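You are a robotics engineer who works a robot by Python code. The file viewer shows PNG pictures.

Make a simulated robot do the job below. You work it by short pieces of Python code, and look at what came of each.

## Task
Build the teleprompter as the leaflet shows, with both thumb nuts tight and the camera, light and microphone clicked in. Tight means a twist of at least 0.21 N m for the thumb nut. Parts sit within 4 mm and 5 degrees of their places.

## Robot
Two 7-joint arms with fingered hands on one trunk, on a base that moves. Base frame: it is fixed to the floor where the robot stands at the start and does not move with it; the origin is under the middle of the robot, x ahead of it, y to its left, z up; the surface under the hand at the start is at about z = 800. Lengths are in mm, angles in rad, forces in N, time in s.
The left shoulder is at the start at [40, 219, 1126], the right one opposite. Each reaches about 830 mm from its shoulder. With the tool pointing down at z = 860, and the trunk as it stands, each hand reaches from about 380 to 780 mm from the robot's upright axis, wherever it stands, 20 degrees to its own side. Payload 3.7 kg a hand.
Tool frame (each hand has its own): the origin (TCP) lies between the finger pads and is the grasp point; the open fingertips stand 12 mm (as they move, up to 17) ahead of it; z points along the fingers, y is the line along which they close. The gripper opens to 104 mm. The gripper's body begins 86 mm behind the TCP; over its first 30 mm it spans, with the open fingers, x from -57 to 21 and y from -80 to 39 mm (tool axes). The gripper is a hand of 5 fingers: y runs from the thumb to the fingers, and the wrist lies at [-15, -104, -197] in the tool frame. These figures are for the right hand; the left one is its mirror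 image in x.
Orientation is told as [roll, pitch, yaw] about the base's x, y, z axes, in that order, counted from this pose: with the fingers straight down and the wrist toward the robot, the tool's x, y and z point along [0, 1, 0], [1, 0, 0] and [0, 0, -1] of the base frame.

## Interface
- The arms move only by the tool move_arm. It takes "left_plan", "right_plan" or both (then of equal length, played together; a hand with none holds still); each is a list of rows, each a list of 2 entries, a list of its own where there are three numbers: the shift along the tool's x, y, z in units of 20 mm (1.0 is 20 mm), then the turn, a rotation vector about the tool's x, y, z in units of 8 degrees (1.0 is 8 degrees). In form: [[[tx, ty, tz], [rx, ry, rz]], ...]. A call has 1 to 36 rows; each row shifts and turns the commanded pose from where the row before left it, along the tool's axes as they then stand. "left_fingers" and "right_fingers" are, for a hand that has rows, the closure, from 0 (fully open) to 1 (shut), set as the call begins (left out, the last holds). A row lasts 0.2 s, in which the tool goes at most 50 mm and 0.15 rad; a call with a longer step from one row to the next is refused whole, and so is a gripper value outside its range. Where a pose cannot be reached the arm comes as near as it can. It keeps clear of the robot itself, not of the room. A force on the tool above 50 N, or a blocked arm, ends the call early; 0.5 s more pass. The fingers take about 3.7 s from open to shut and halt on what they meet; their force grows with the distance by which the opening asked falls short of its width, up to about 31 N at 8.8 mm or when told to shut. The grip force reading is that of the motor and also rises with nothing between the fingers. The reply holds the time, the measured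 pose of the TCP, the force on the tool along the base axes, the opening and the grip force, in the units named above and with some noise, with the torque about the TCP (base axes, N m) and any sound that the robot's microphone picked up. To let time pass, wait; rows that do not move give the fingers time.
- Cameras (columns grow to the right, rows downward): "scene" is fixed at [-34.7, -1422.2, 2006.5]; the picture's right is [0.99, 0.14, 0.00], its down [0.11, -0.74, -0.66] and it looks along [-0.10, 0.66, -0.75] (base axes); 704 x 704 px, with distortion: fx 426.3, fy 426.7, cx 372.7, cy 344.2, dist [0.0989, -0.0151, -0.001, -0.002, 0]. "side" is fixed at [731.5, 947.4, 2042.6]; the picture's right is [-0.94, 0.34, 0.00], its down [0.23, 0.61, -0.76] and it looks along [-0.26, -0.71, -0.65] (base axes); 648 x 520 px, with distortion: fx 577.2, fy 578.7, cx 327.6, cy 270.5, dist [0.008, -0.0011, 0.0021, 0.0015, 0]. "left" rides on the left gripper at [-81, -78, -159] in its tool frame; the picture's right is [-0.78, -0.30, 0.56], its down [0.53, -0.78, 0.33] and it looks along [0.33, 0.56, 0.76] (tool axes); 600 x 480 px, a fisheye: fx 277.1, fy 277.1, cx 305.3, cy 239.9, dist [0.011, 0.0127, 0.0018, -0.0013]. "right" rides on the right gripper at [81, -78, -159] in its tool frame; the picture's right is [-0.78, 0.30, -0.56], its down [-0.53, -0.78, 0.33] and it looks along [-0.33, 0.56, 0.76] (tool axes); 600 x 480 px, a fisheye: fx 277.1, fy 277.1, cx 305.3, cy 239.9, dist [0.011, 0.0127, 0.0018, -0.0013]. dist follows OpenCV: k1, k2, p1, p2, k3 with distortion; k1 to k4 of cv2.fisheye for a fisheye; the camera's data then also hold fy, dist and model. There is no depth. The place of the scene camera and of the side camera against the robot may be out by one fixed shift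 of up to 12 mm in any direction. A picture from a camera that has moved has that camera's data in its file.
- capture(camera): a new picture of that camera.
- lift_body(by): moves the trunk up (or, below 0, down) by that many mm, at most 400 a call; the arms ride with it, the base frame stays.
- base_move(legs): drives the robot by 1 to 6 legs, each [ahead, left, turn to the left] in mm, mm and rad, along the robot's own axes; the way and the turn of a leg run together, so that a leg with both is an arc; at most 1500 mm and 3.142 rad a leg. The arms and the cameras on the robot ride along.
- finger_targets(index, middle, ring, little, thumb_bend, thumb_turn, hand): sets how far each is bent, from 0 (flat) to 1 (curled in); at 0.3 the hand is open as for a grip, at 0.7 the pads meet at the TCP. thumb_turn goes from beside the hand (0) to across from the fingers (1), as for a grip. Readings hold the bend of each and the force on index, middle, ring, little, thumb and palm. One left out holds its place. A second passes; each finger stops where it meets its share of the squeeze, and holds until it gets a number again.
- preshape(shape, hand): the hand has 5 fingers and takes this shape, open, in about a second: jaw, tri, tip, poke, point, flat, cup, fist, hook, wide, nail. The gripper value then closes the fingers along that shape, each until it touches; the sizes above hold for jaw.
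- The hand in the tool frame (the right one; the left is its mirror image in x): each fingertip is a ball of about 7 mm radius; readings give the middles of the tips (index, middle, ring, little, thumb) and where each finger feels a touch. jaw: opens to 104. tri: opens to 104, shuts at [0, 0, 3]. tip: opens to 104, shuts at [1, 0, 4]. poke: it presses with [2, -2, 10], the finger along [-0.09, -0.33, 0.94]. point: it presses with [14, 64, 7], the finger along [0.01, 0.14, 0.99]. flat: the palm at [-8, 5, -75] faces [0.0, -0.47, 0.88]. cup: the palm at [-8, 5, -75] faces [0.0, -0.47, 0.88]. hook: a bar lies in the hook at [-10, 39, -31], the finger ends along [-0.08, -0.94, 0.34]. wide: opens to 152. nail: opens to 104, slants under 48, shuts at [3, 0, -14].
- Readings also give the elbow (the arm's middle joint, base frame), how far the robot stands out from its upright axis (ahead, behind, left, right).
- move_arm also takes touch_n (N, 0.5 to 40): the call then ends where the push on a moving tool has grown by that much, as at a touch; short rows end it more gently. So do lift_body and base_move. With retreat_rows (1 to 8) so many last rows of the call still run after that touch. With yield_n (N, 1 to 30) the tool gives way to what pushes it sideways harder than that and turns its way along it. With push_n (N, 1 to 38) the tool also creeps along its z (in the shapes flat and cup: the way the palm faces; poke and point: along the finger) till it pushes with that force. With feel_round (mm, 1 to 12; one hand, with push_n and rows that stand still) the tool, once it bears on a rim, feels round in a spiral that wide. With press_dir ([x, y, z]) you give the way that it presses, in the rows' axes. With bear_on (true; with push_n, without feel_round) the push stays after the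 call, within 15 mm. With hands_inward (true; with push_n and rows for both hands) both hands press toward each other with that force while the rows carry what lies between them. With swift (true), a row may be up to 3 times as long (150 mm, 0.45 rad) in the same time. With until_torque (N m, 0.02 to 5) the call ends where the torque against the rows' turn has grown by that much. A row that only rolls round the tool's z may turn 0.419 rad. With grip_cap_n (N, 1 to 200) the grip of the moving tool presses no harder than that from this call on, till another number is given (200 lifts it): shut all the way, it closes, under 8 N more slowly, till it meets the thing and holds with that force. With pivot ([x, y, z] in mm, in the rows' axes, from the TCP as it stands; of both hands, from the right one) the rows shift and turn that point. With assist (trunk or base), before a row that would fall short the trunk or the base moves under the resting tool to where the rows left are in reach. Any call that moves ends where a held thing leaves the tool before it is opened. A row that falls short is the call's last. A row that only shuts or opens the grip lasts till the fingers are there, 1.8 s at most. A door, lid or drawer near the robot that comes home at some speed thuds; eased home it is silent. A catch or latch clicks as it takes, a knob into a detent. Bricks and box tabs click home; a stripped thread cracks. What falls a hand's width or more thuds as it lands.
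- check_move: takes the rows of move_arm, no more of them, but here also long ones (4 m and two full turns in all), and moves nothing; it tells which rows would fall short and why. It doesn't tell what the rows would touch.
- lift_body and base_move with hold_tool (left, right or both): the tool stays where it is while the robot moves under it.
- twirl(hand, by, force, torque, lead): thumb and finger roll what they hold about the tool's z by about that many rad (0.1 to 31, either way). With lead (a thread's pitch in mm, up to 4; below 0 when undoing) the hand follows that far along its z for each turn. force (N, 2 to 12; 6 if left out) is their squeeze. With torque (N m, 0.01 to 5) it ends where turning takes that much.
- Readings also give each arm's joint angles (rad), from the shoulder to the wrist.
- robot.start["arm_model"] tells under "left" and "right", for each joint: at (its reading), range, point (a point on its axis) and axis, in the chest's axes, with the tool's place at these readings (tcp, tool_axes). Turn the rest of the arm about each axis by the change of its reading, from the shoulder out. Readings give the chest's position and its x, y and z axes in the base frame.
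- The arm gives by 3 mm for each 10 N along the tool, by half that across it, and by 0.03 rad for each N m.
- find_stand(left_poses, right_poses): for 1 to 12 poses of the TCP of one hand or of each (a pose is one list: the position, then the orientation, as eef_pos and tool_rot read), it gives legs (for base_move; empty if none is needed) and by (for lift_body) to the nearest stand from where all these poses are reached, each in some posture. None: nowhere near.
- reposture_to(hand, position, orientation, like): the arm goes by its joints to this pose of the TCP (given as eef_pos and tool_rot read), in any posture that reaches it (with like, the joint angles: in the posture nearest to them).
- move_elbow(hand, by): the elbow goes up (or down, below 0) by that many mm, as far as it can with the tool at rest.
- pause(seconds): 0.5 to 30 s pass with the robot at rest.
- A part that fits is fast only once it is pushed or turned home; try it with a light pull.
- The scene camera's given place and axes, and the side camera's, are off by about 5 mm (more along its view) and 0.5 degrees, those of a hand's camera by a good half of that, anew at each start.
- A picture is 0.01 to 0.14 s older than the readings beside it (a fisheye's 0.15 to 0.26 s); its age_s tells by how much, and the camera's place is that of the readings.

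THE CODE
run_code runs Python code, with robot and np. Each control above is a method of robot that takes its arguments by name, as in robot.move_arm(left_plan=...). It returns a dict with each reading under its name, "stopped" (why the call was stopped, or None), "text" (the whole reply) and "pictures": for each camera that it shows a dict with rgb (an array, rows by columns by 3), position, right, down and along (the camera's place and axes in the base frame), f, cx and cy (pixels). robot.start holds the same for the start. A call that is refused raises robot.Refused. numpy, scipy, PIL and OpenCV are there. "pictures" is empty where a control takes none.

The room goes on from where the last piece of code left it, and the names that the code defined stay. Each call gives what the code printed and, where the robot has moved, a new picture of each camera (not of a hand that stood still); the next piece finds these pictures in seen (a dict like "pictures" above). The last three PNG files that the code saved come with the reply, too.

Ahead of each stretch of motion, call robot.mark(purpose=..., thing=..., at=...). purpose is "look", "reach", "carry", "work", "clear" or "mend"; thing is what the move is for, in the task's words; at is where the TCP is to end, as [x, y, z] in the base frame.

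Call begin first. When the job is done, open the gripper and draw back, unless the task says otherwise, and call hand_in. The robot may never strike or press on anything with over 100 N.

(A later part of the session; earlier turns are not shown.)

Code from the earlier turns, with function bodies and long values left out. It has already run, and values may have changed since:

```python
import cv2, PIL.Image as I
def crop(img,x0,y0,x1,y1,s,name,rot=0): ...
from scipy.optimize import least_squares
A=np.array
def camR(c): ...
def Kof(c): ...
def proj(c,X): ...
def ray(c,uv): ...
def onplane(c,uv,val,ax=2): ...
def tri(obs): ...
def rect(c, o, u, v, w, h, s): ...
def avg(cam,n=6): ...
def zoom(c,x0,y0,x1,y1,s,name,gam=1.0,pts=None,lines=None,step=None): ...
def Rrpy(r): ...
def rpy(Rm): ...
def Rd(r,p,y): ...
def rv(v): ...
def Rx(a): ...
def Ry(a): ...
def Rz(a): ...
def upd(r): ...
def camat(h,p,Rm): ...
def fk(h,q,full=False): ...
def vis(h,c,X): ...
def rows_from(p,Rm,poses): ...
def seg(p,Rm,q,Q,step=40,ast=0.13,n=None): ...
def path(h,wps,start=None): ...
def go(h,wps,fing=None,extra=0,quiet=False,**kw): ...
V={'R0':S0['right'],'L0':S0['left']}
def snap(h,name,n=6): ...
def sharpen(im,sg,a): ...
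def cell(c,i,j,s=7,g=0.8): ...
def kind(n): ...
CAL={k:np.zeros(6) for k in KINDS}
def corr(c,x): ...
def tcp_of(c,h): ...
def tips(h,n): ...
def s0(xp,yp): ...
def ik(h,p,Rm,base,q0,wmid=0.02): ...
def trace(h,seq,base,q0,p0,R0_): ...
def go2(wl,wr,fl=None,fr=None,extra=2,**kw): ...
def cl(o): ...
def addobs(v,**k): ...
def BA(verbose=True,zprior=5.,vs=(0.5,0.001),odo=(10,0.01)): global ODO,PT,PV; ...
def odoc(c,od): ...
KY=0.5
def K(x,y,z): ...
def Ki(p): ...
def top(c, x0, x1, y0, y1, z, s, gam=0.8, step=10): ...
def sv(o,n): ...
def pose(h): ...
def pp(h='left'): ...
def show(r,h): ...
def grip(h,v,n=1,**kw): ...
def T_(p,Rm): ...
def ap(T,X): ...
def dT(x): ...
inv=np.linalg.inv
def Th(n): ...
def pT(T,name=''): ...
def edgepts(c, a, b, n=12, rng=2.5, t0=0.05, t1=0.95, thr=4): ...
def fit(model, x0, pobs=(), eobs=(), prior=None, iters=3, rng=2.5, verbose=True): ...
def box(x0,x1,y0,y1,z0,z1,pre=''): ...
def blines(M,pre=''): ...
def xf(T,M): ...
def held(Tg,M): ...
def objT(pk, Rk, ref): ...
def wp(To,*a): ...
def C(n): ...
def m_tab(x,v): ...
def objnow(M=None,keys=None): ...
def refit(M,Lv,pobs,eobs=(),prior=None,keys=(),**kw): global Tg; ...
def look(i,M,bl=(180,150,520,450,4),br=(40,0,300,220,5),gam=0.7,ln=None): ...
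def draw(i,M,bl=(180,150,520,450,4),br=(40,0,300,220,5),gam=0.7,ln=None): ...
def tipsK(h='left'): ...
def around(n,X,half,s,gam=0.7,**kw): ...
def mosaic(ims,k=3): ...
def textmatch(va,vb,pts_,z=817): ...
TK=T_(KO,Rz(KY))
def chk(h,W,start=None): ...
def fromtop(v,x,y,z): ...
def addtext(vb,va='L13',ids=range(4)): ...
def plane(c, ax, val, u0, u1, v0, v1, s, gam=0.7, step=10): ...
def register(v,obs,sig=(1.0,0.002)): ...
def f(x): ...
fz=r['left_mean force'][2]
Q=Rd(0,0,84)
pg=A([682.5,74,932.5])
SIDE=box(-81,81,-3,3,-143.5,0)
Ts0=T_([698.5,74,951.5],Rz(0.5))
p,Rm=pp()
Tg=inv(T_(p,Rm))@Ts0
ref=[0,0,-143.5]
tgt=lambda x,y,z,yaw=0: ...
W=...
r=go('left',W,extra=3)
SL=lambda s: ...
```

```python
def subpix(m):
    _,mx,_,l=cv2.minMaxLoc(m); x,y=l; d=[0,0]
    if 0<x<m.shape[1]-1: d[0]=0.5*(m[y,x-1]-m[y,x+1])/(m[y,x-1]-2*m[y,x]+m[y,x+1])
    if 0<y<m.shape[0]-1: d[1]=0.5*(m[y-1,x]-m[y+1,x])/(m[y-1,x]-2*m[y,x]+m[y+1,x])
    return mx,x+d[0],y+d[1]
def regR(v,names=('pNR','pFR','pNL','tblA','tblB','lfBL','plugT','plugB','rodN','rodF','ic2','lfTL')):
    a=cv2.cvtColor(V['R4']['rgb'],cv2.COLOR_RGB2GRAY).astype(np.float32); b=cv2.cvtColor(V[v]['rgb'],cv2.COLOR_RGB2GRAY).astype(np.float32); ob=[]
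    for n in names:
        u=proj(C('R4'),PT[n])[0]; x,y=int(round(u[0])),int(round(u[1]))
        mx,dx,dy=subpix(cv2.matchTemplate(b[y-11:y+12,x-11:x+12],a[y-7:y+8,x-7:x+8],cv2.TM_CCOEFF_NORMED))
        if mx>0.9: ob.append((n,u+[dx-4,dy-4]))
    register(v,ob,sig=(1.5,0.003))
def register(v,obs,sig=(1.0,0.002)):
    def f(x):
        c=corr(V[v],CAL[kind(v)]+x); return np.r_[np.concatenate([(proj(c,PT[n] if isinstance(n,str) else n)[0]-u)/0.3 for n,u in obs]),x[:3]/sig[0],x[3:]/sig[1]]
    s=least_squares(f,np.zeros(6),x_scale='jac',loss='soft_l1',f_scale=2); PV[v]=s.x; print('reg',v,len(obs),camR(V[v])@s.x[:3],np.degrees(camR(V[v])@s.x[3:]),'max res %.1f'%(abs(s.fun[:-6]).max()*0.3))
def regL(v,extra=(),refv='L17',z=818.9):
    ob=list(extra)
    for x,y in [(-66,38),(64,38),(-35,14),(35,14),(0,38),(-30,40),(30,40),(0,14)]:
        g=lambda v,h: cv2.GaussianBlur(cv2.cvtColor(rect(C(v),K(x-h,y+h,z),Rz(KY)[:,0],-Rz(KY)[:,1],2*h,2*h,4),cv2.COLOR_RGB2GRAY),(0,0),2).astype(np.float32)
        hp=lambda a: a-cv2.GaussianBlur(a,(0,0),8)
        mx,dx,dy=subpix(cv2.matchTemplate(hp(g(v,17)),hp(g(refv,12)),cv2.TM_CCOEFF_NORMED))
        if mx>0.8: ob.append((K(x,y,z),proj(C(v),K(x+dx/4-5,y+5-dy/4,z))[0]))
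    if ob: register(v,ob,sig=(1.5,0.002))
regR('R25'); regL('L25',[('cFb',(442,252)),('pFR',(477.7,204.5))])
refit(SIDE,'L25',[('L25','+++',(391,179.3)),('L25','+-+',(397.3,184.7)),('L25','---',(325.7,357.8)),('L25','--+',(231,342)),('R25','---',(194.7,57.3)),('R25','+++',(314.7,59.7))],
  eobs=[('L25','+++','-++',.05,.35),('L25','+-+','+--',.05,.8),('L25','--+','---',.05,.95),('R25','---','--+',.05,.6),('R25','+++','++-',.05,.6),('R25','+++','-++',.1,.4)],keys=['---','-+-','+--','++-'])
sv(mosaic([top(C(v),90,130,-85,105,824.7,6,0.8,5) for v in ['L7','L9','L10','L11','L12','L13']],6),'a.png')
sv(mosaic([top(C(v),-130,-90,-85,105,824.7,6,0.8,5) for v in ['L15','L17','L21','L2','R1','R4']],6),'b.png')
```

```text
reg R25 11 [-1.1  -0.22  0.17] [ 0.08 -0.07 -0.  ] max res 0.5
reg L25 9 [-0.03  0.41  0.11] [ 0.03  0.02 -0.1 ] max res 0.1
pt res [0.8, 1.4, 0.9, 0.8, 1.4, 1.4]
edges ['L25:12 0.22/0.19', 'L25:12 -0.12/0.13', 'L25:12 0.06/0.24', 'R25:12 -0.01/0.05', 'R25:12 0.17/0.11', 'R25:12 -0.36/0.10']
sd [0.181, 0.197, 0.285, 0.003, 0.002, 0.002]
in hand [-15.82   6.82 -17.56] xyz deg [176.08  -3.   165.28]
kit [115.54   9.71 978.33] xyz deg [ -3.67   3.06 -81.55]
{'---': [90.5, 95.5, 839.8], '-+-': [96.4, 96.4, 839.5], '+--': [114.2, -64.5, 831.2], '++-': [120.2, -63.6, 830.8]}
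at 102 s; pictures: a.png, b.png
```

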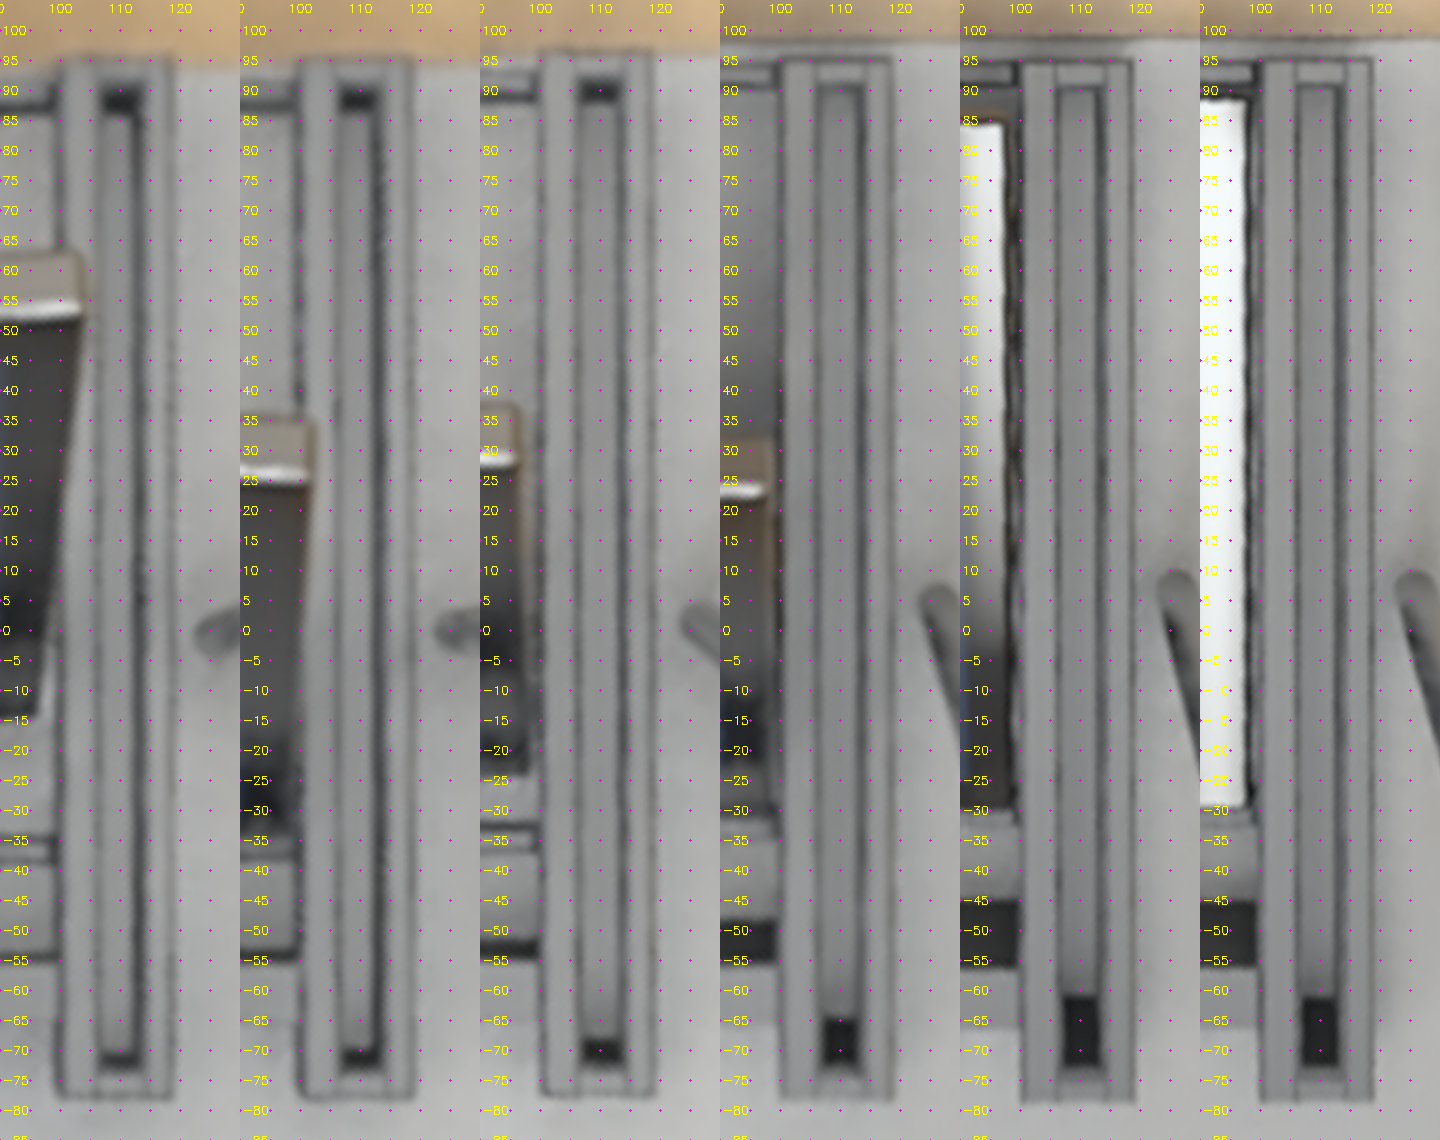

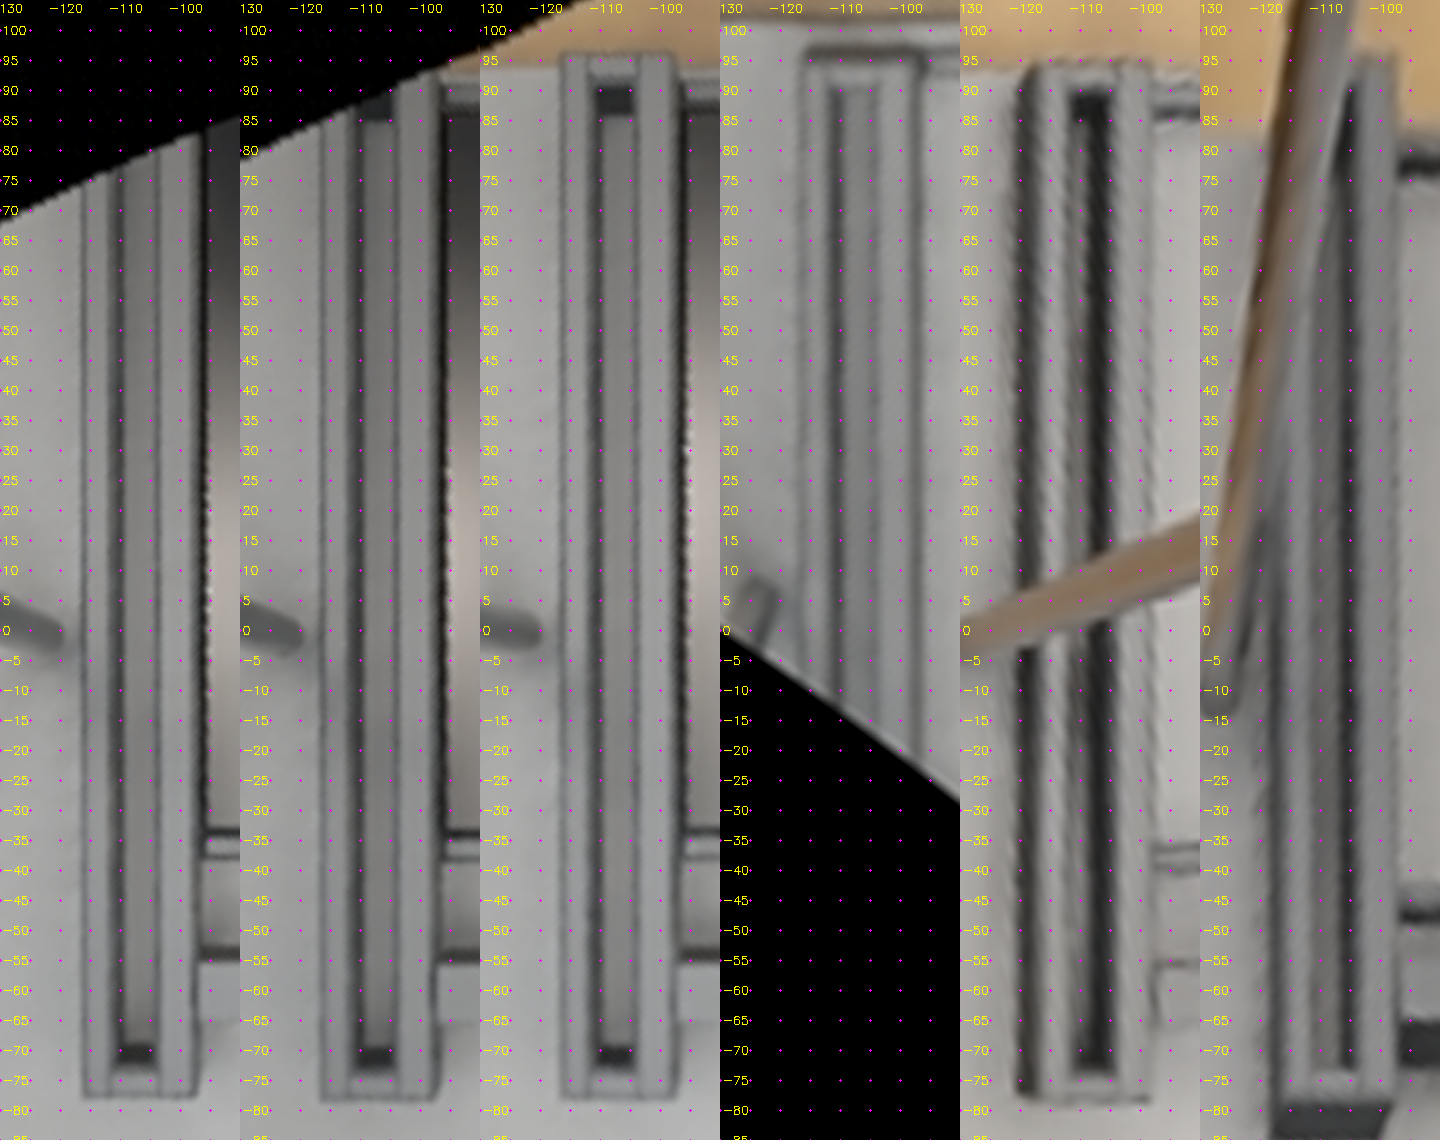

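```python
refb=[81,0,-143.5]
tgt=lambda x,y,z,pit: objT([x,y,z],Rz(-90)@Ry(pit),refb)
r=go('left',[wp(tgt(110.1,-68,829,3),10,0.05)],extra=3); objnow(SIDE,['---','+--'])
def side_fit(i,eo,rng=3,show_=True):
    L,R='L%d'%i,'R%d'%i; snap('left',L); snap('right',R); regR(R); regL(L)
    refit(SIDE,L,[],eobs=[((L if e[0]=='L' else R),)+e[1:] for e in eo],prior=[3,3,3,.05,.05,.05],keys=['---','-+-','+--','++-'],rng=rng,iters=4)
EG=[('L','+++','-++',.05,.35),('L','+-+','+--',.05,.8),('L','--+','---',.1,.85),('R','---','--+',.15,.6),('R','+++','++-',.05,.55),('R','+++','-++',.1,.35)]
side_fit(26,EG,4)
def drawl(i,M,bl,br,gam=0.55,more=()):
    ln=blines(xf(Th('L%d'%i)@Tg,M))+list(more); zoom(C('L%d'%i),*bl,'a.png',gam,lines=ln); zoom(C('R%d'%i),*br,'b.png',gam,lines=ln)
drawl(26,SIDE,(220,150,500,410,5),(170,0,330,160,6))
```

```text
t 103.8 stop None | pos [ 662.6 -303.2  957.4] rpy [  1.03  -3.72 -14.44] F [ 0.13  0.26 -1.29] T [-0.01  0.    0.05] open 0.0 grip 30.8 ff [19.2  6.6  3.9  0.  29.3  0.1]
    left_touch: [[-7.2, 5.1, 4.5], [10.3, 0.5, 2.3], [27.1, -2.9, -0.6], -, [0.8, -3.2, 2.8]]
obj(kit) [109.75   6.04 976.29] xyz deg [  0.08   3.02 -90.  ]
{'---': [106.9, 94.5, 837.3], '+--': [106.9, -67.3, 828.7]}
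reg R26 11 [-1.34  0.42  0.39] [ 0.02 -0.08 -0.  ] max res 0.3
reg L26 8 [0.09 0.14 0.34] [ 0.01  0.01 -0.03] max res 0.1
pt res []
edges ['L26:12 0.00/0.13', 'L26:12 -0.00/0.10', 'L26:12 0.02/0.14', 'R26:12 0.03/0.10', 'R26:12 0.00/0.13', 'R26:6 -0.20/1.17']
sd [0.158, 0.249, 0.376, 0.004, 0.002, 0.002]
in hand [-15.67   6.21 -18.73] xyz deg [175.8   -2.36 166.75]
kit [109.12   6.33 977.41] xyz deg [ -0.21   2.49 -91.52]
{'---': [107.9, 93.5, 837.6], '-+-': [113.9, 93.4, 837.6], '+--': [103.6, -68.2, 830.5], '++-': [109.6, -68.4, 830.5]}
at 104 s; pictures: scene, left, side, a.png, b.png
```

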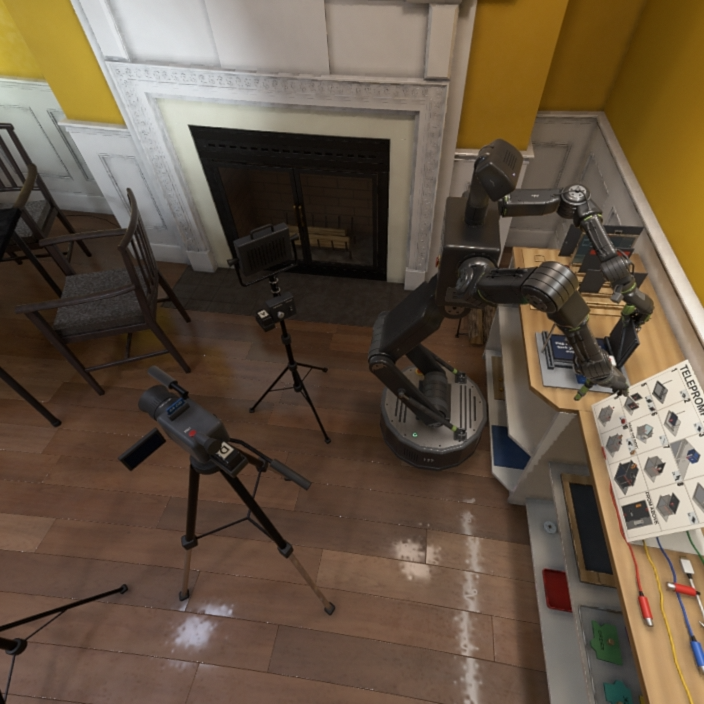

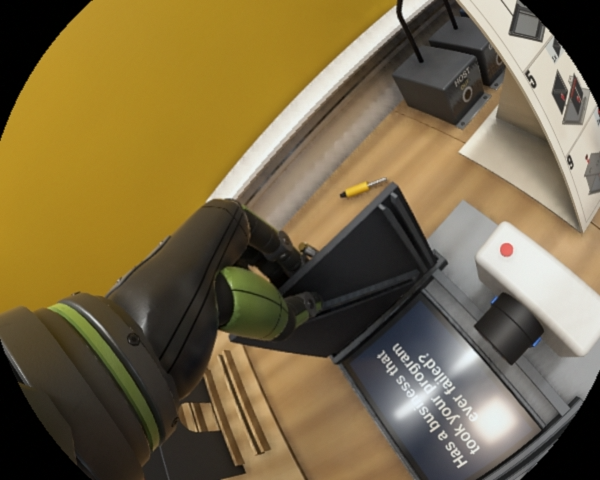

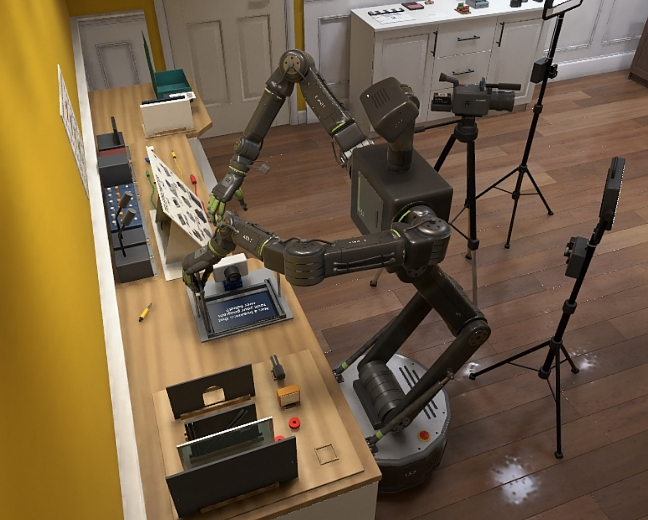

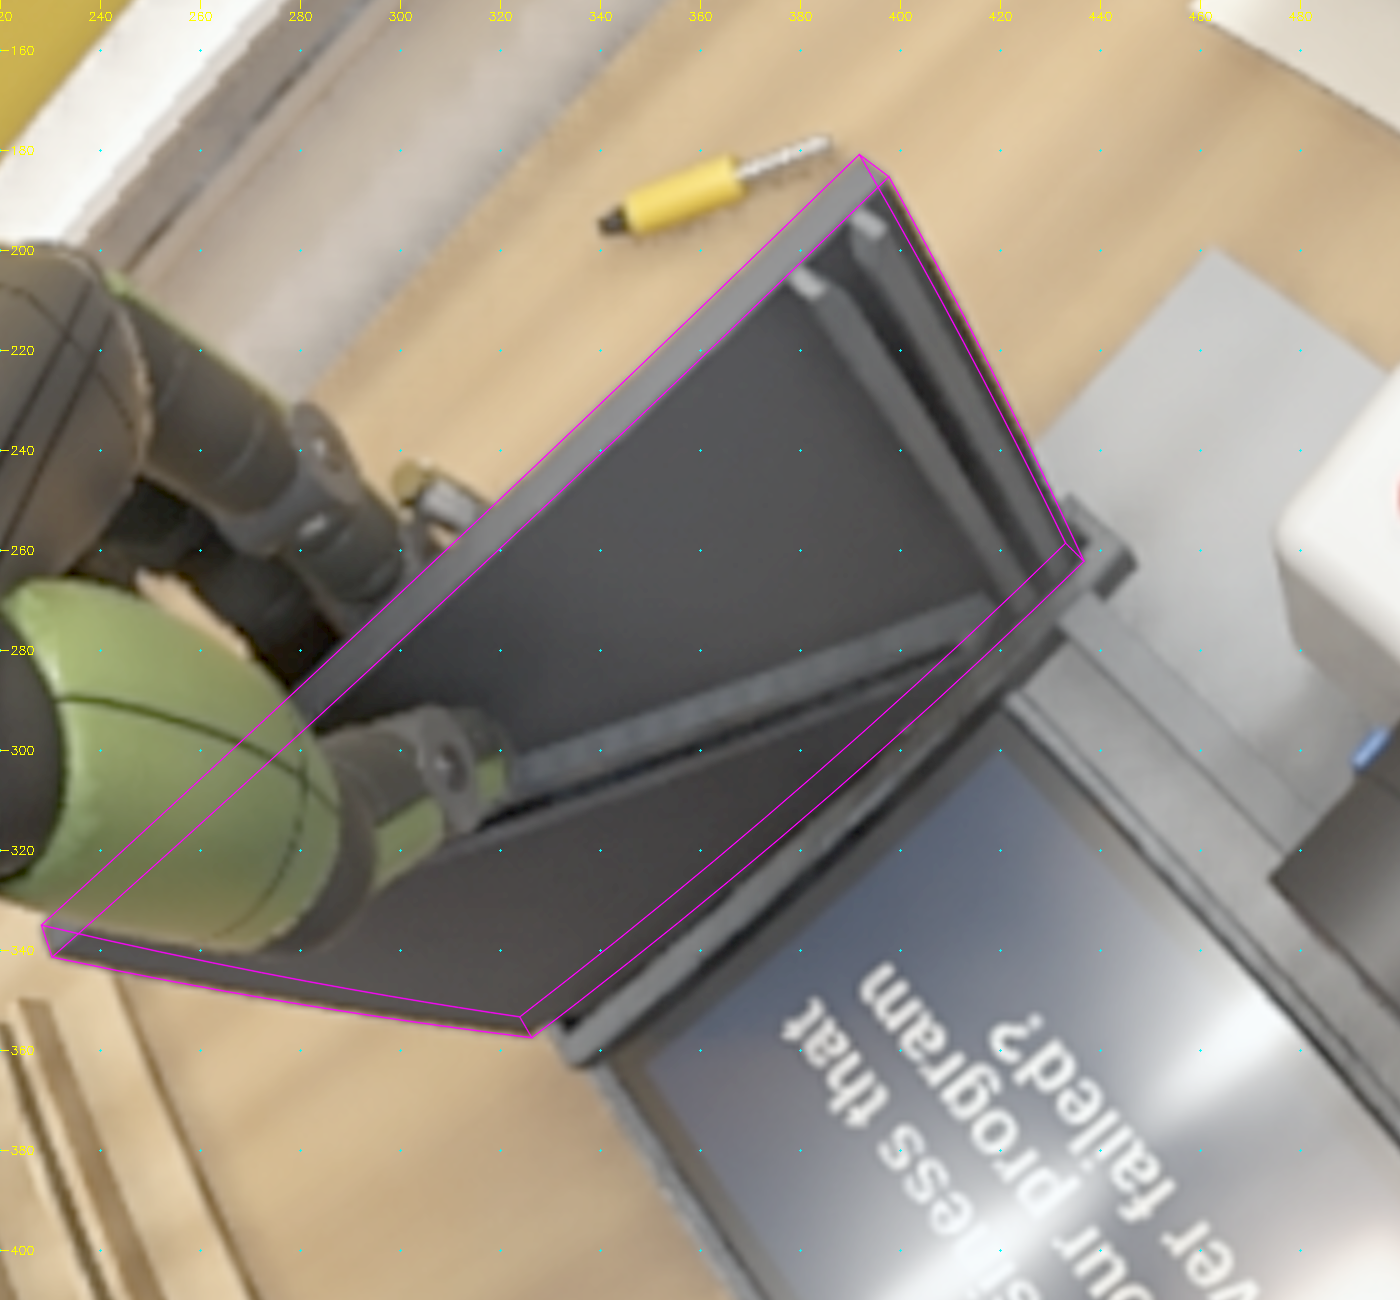

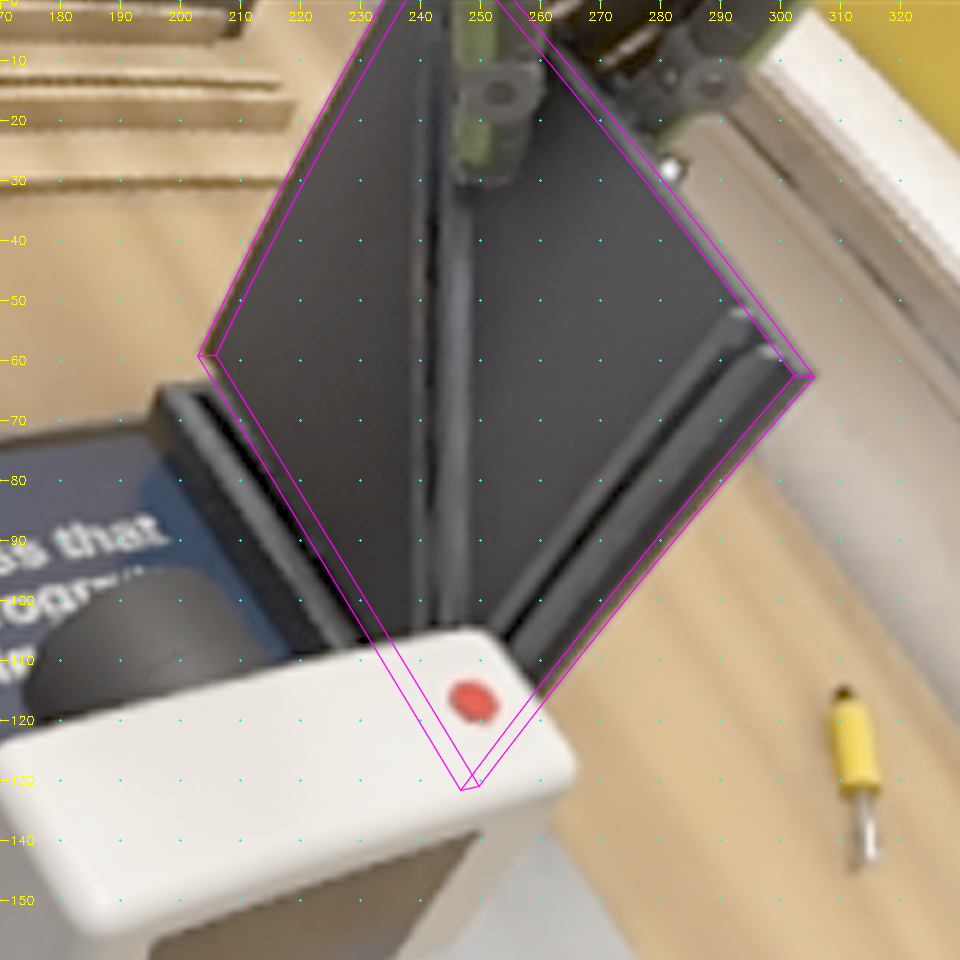

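```python
X,e=tri([(C('L26'),A((284,240))),(C('R26'),A((288.5,14.5)))]); print('PIP disc kit',Ki(X),e,'tool',ap(inv(Th('L26')),X))
X2,e=tri([(C('L26'),A((310,302))),(C('R26'),A((252.7,15.5)))]); print('thumb IP disc tool',ap(inv(Th('L26')),X2),e)
print('rod top tool now',ap(inv(Th('L26')),PT['rodF']))
Tf=tgt(110.1,-71.8,810,0)@inv(Tg); print('rod top tool final',ap(inv(Tf),PT['rodF']),ap(inv(Tf),PT['rodF']-[0,0,30])); print(Ki(Tf[:3,3]),np.degrees(rpy(Tf[:3,:3])))
c=C('L26'); Ti=inv(Th('L26')); o=ap(Ti,c['position'])
for nm,u,xx in (('DIP',(304,262),-14),('PIP',(284,240),-16)):
    d=Ti[:3,:3]@ray(c,u)[0]; print(nm,o+d*(xx-o[0])/d[0])
zoom(C('L26'),240,200,340,300,10,'a.png',0.5,pts=A([PT['rodF'],PT['rodF']+[0,0,21]]));zoom(C('R26'),240,0,320,60,12,'b.png',0.5,pts=A([PT['rodF'],PT['rodF']+[0,0,21]]));
```

```text
PIP disc kit [126.75   2.21 992.56] [0.2, 0.1] tool [-14.85  25.29 -32.61]
thumb IP disc tool [ -9.73 -16.28 -16.79] [0.9, 0.5]
rod top tool now [-17.52  25.95 -12.23]
rod top tool final [-21.41  27.44 -35.66] [-20.71  25.01  -5.77]
[109.07  25.09 933.97] [ -1.34  -4.63 -12.78]
DIP [-14.    14.22 -13.53]
PIP [-16.    23.43 -34.73]
at 104 s; pictures: a.png, b.png
```

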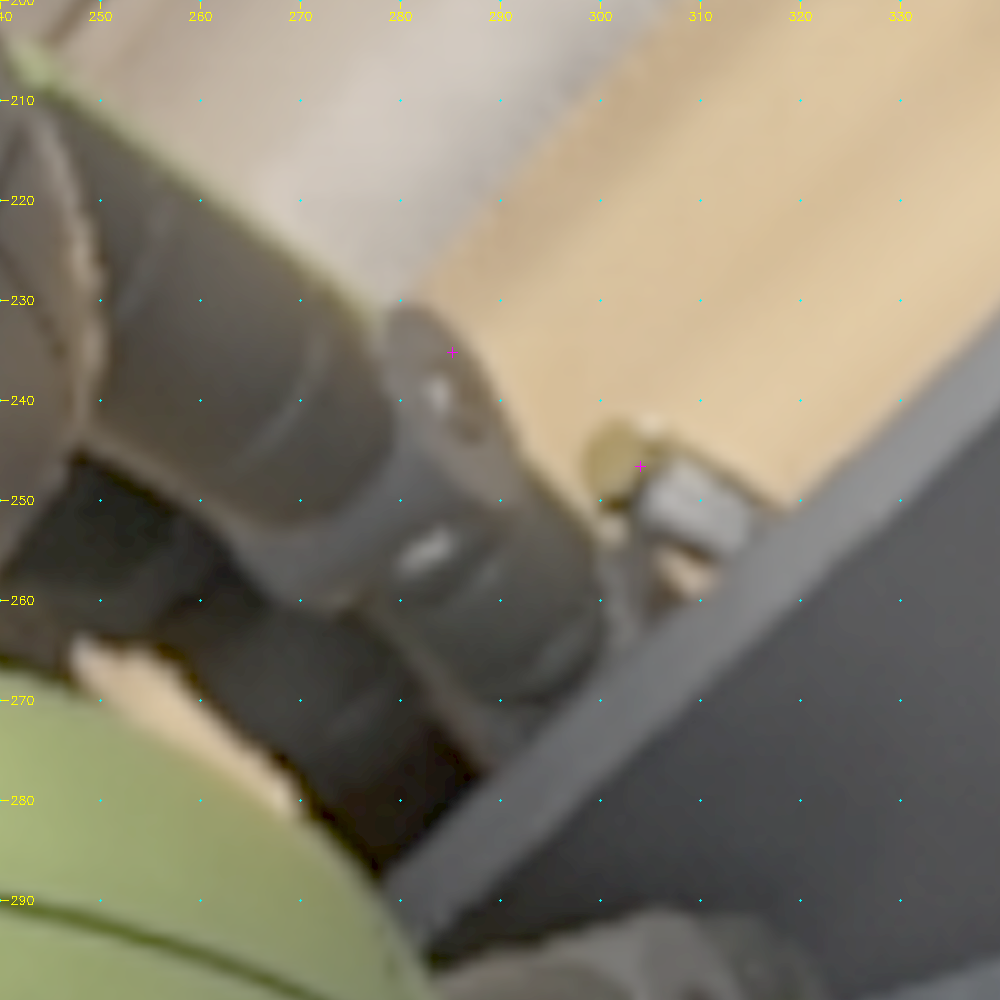

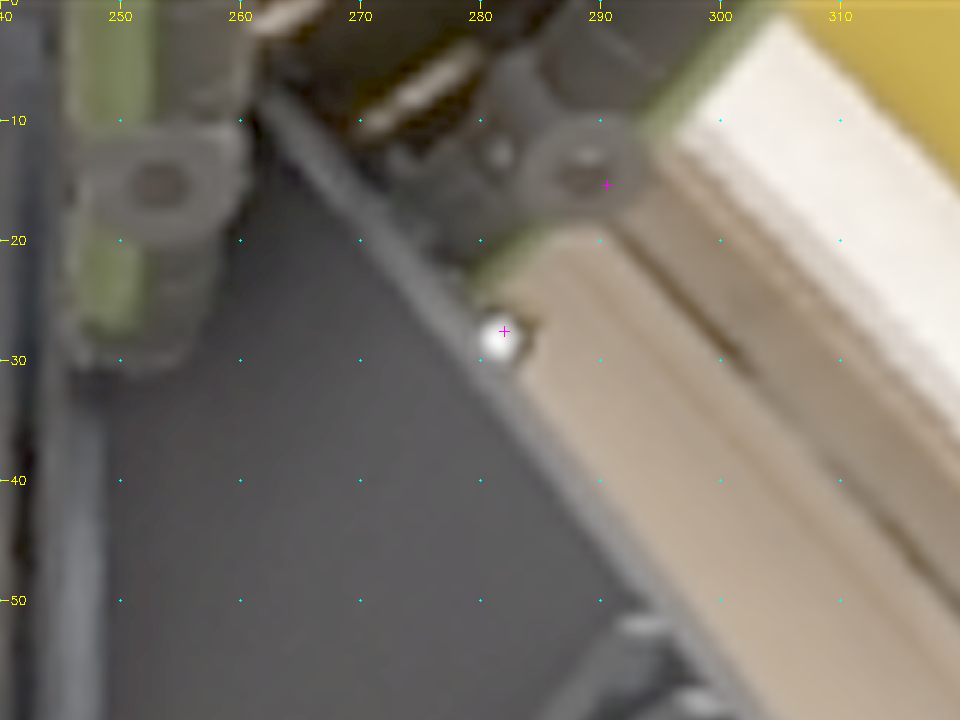

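```python
reff=[-81,0,-143.5]
tgt=lambda x,y,z,pit: objT([x,y,z],Rz(-90)@Ry(pit),reff)
r=go('left',[wp(tgt(110.1,88.5,828.5,-1.8),8,0.04)],extra=3); objnow(SIDE,['---','+--'])
EG=[('L','+++','-++',.05,.35),('L','+-+','+--',.05,.8),('L','--+','---',.1,.85),('R','---','--+',.15,.6),('R','+++','++-',.05,.55),('R','+++','-++',.03,.25)]
side_fit(27,EG,4); drawl(27,SIDE,(220,150,500,410,5),(170,0,330,160,6))
```

```text
t 105.0 stop None | pos [ 662.7 -299.2  955.1] rpy [ -3.32  -4.93 -12.43] F [ 0.23  0.1  -1.62] T [0.01 0.02 0.01] open 0.0 grip 31.1 ff [19.1  5.9  5.   0.  30.2  0.1]
    left_touch: [[-7.4, 3.9, 4.5], [9.0, 1.4, 2.8], [27.8, -1.8, 0.9], -, [0.6, -3.7, 3.4]]
obj(kit) [110.02  10.83 974.83] xyz deg [ -0.21  -1.88 -89.86]
{'---': [106.3, 87.1, 828.8], '+--': [106.7, -74.8, 834.1]}
reg R27 11 [-1.37  0.76  0.43] [-0.01 -0.06 -0.  ] max res 0.3
reg L27 8 [-0.12  1.39 -0.21] [ 0.04  0.02 -0.06] max res 0.2
pt res []
edges ['L27:12 -0.09/0.11', 'L27:12 0.04/0.11', 'L27:12 0.04/0.15', 'R27:12 0.08/0.18', 'R27:12 -0.11/0.26', 'R27:5 0.42/0.16']
sd [0.161, 0.242, 0.37, 0.004, 0.002, 0.002]
in hand [-14.82   3.17 -18.93] xyz deg [177.06  -0.83 170.79]
kit [107.24  12.36 974.72] xyz deg [  1.35  -3.12 -94.01]
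{'---': [112.7, 85.2, 827.0], '-+-': [118.7, 84.8, 827.1], '+--': [101.4, -76.1, 835.8], '++-': [107.4, -76.6, 836.0]}
at 105 s; pictures: scene, left, side, a.png, b.png
```

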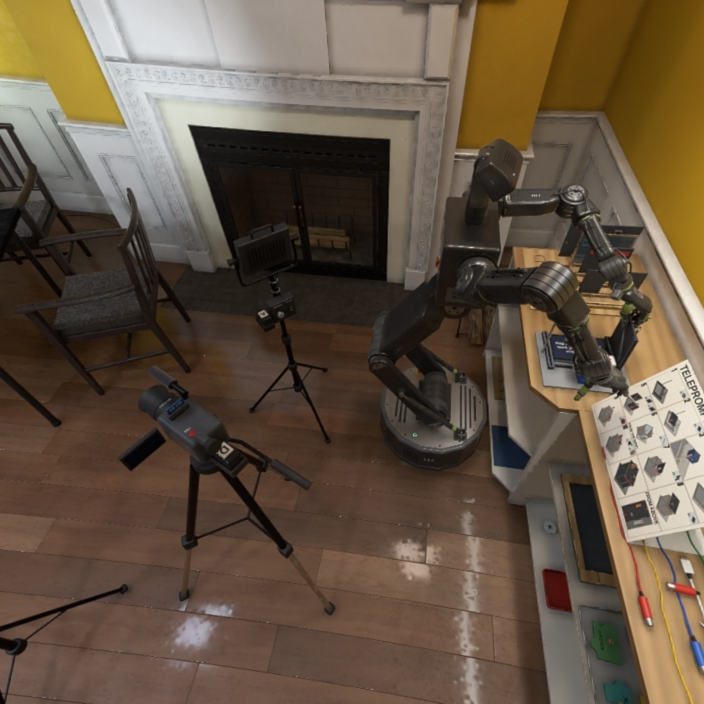

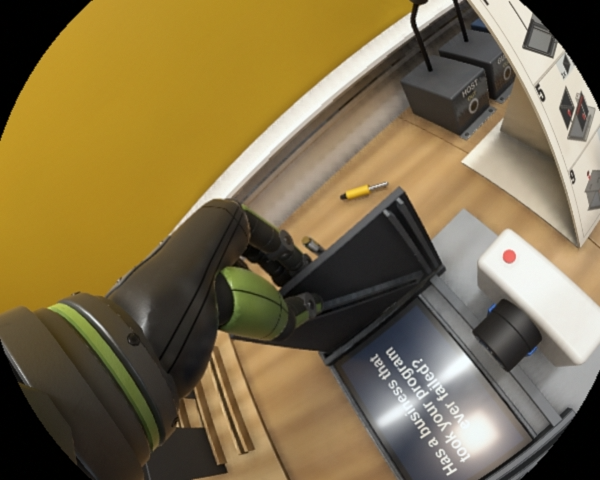

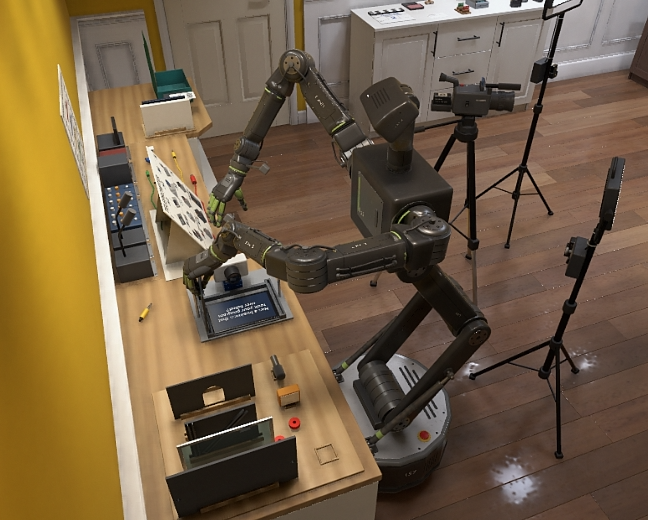

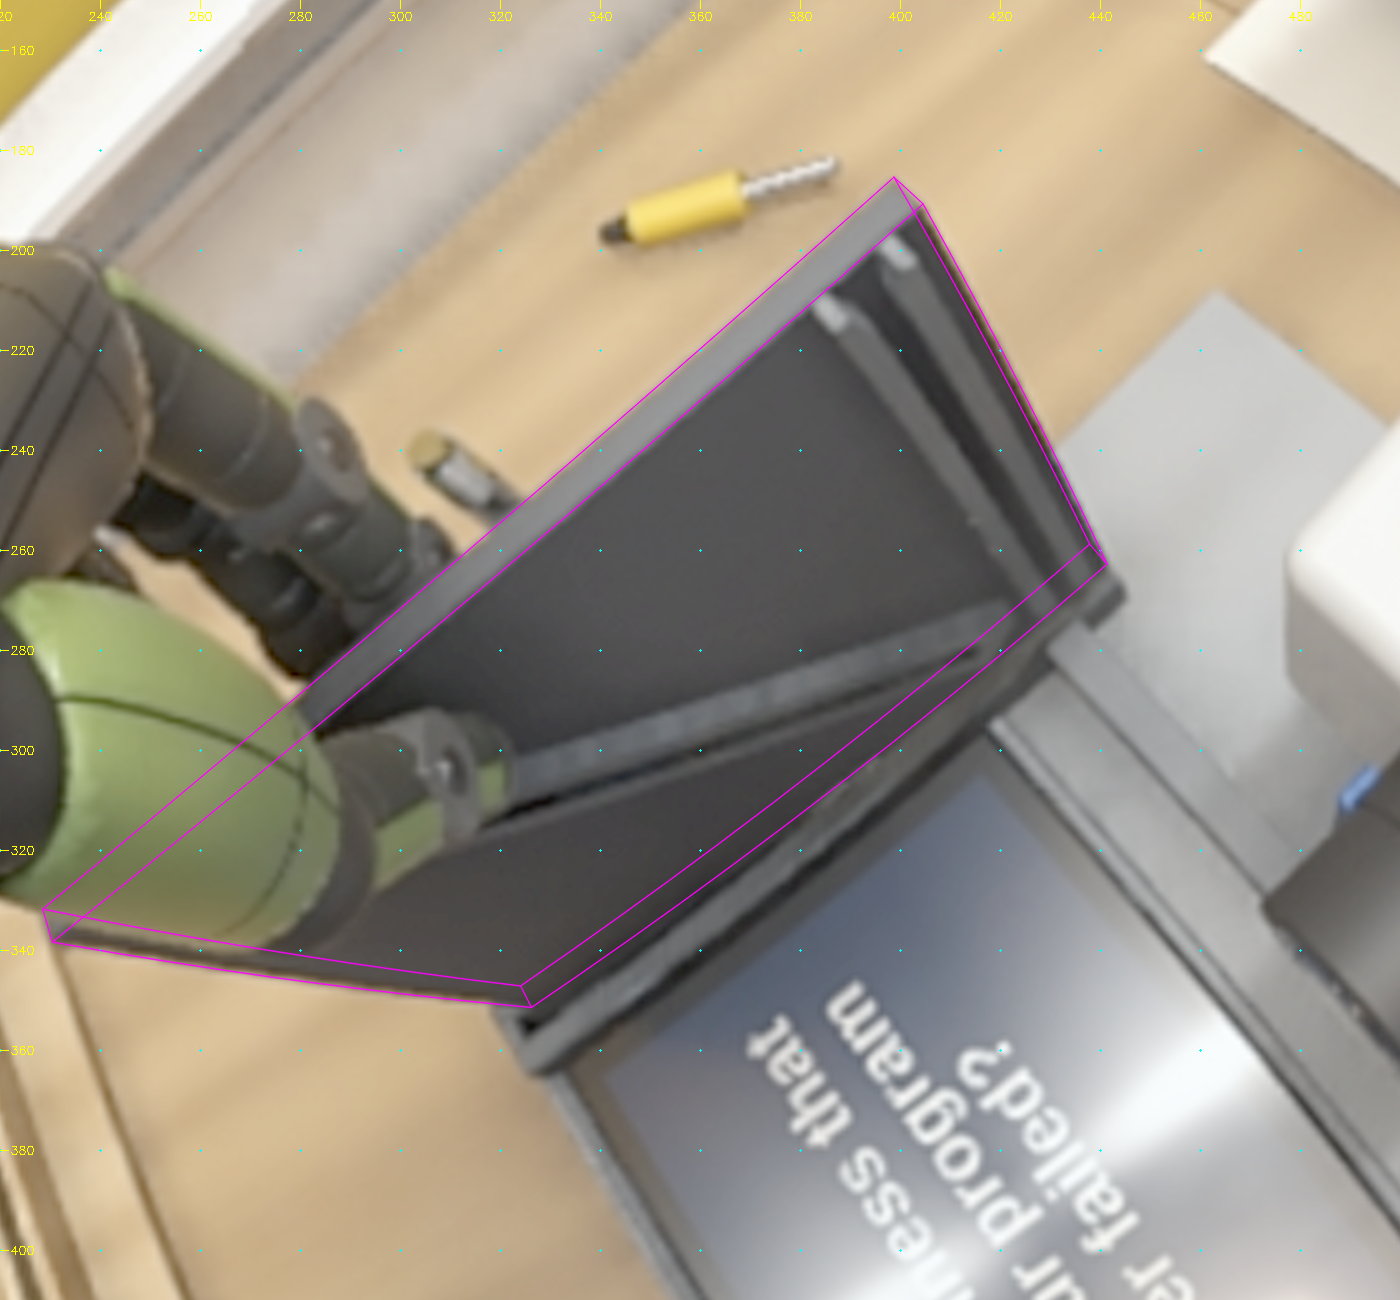

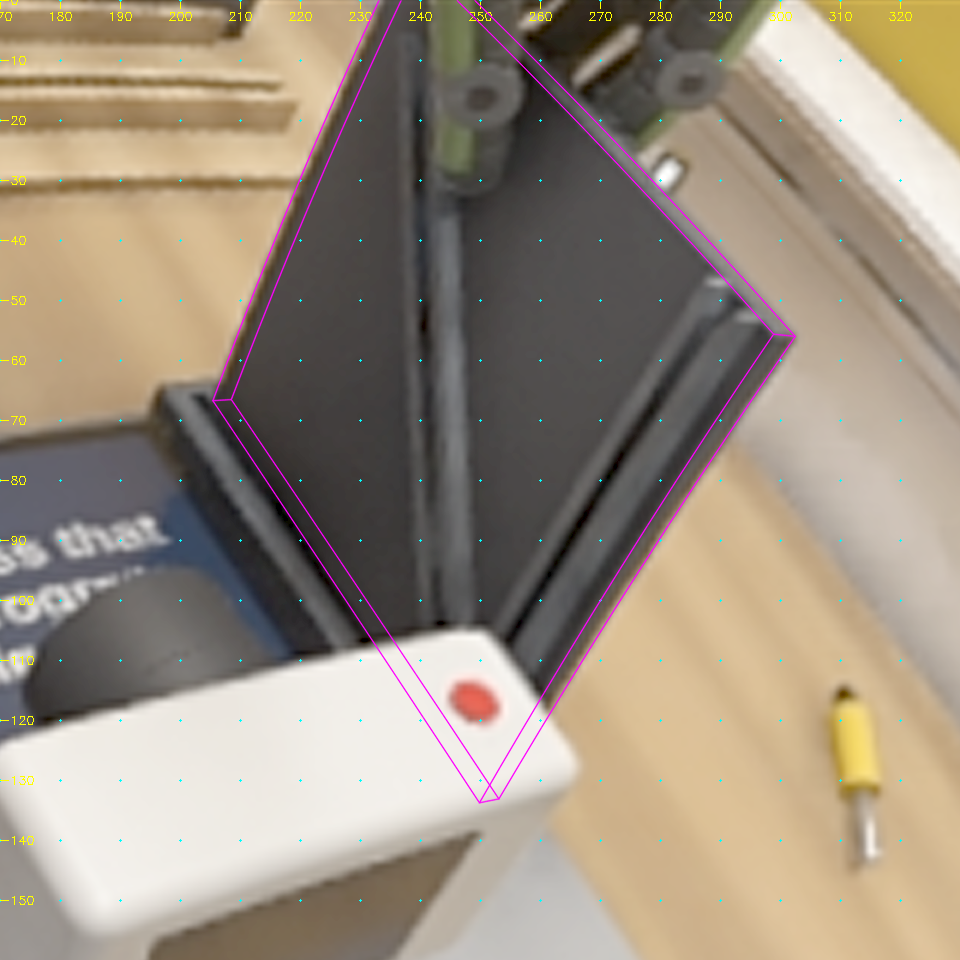

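```python
r=go('left',[wp(tgt(110.1,87.5,827.5,-3),8,0.04),wp(tgt(110.1,87.5,826.5,-3),8),wp(tgt(110.1,88,820.5,-3),3)],extra=2,touch_n=3); objnow(SIDE,['---','+--'])
side_fit(28,EG,4); drawl(28,SIDE,(220,150,500,410,5),(170,0,330,160,6))
```

```text
t 106.7 stop None | pos [ 665.5 -296.8  947.4] rpy [-3.32 -3.78 -8.82] F [-0.1  -0.06 -1.61] T [0.01 0.01 0.  ] open 0.0 grip 30.7 ff [19.1  5.2  5.5  0.  30.1  0.1]
    left_touch: [[-7.1, 4.3, 4.6], [9.9, 0.5, 3.2], [26.9, -2.3, -0.1], -, [-0.1, -4.1, 3.6]]
obj(kit) [111.    14.78 966.15] xyz deg [  0.37  -3.07 -90.34]
{'---': [109.4, 88.0, 818.5], '+--': [108.4, -73.8, 827.2]}
reg R28 11 [-1.3   0.43  0.4 ] [ 0.02 -0.07 -0.01] max res 0.4
reg L28 7 [-0.67  0.76  1.7 ] [ 0.04  0.03 -0.04] max res 0.2
pt res []
edges ['L28:12 0.21/0.14', 'L28:12 -0.12/0.19', 'L28:12 0.16/0.28', 'R28:12 0.14/0.08', 'R28:12 0.18/0.11', 'R28:9 -0.50/0.09']
sd [0.187, 0.278, 0.408, 0.004, 0.003, 0.002]
in hand [-15.46   3.72 -19.02] xyz deg [176.33  -1.36 170.61]
kit [111.43  14.07 966.31] xyz deg [ -0.37  -2.56 -90.12]
{'---': [107.7, 88.6, 819.4], '-+-': [113.7, 88.6, 819.3], '+--': [107.3, -73.2, 826.6], '++-': [113.3, -73.3, 826.6]}
at 107 s; pictures: scene, left, side, a.png, b.png
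```

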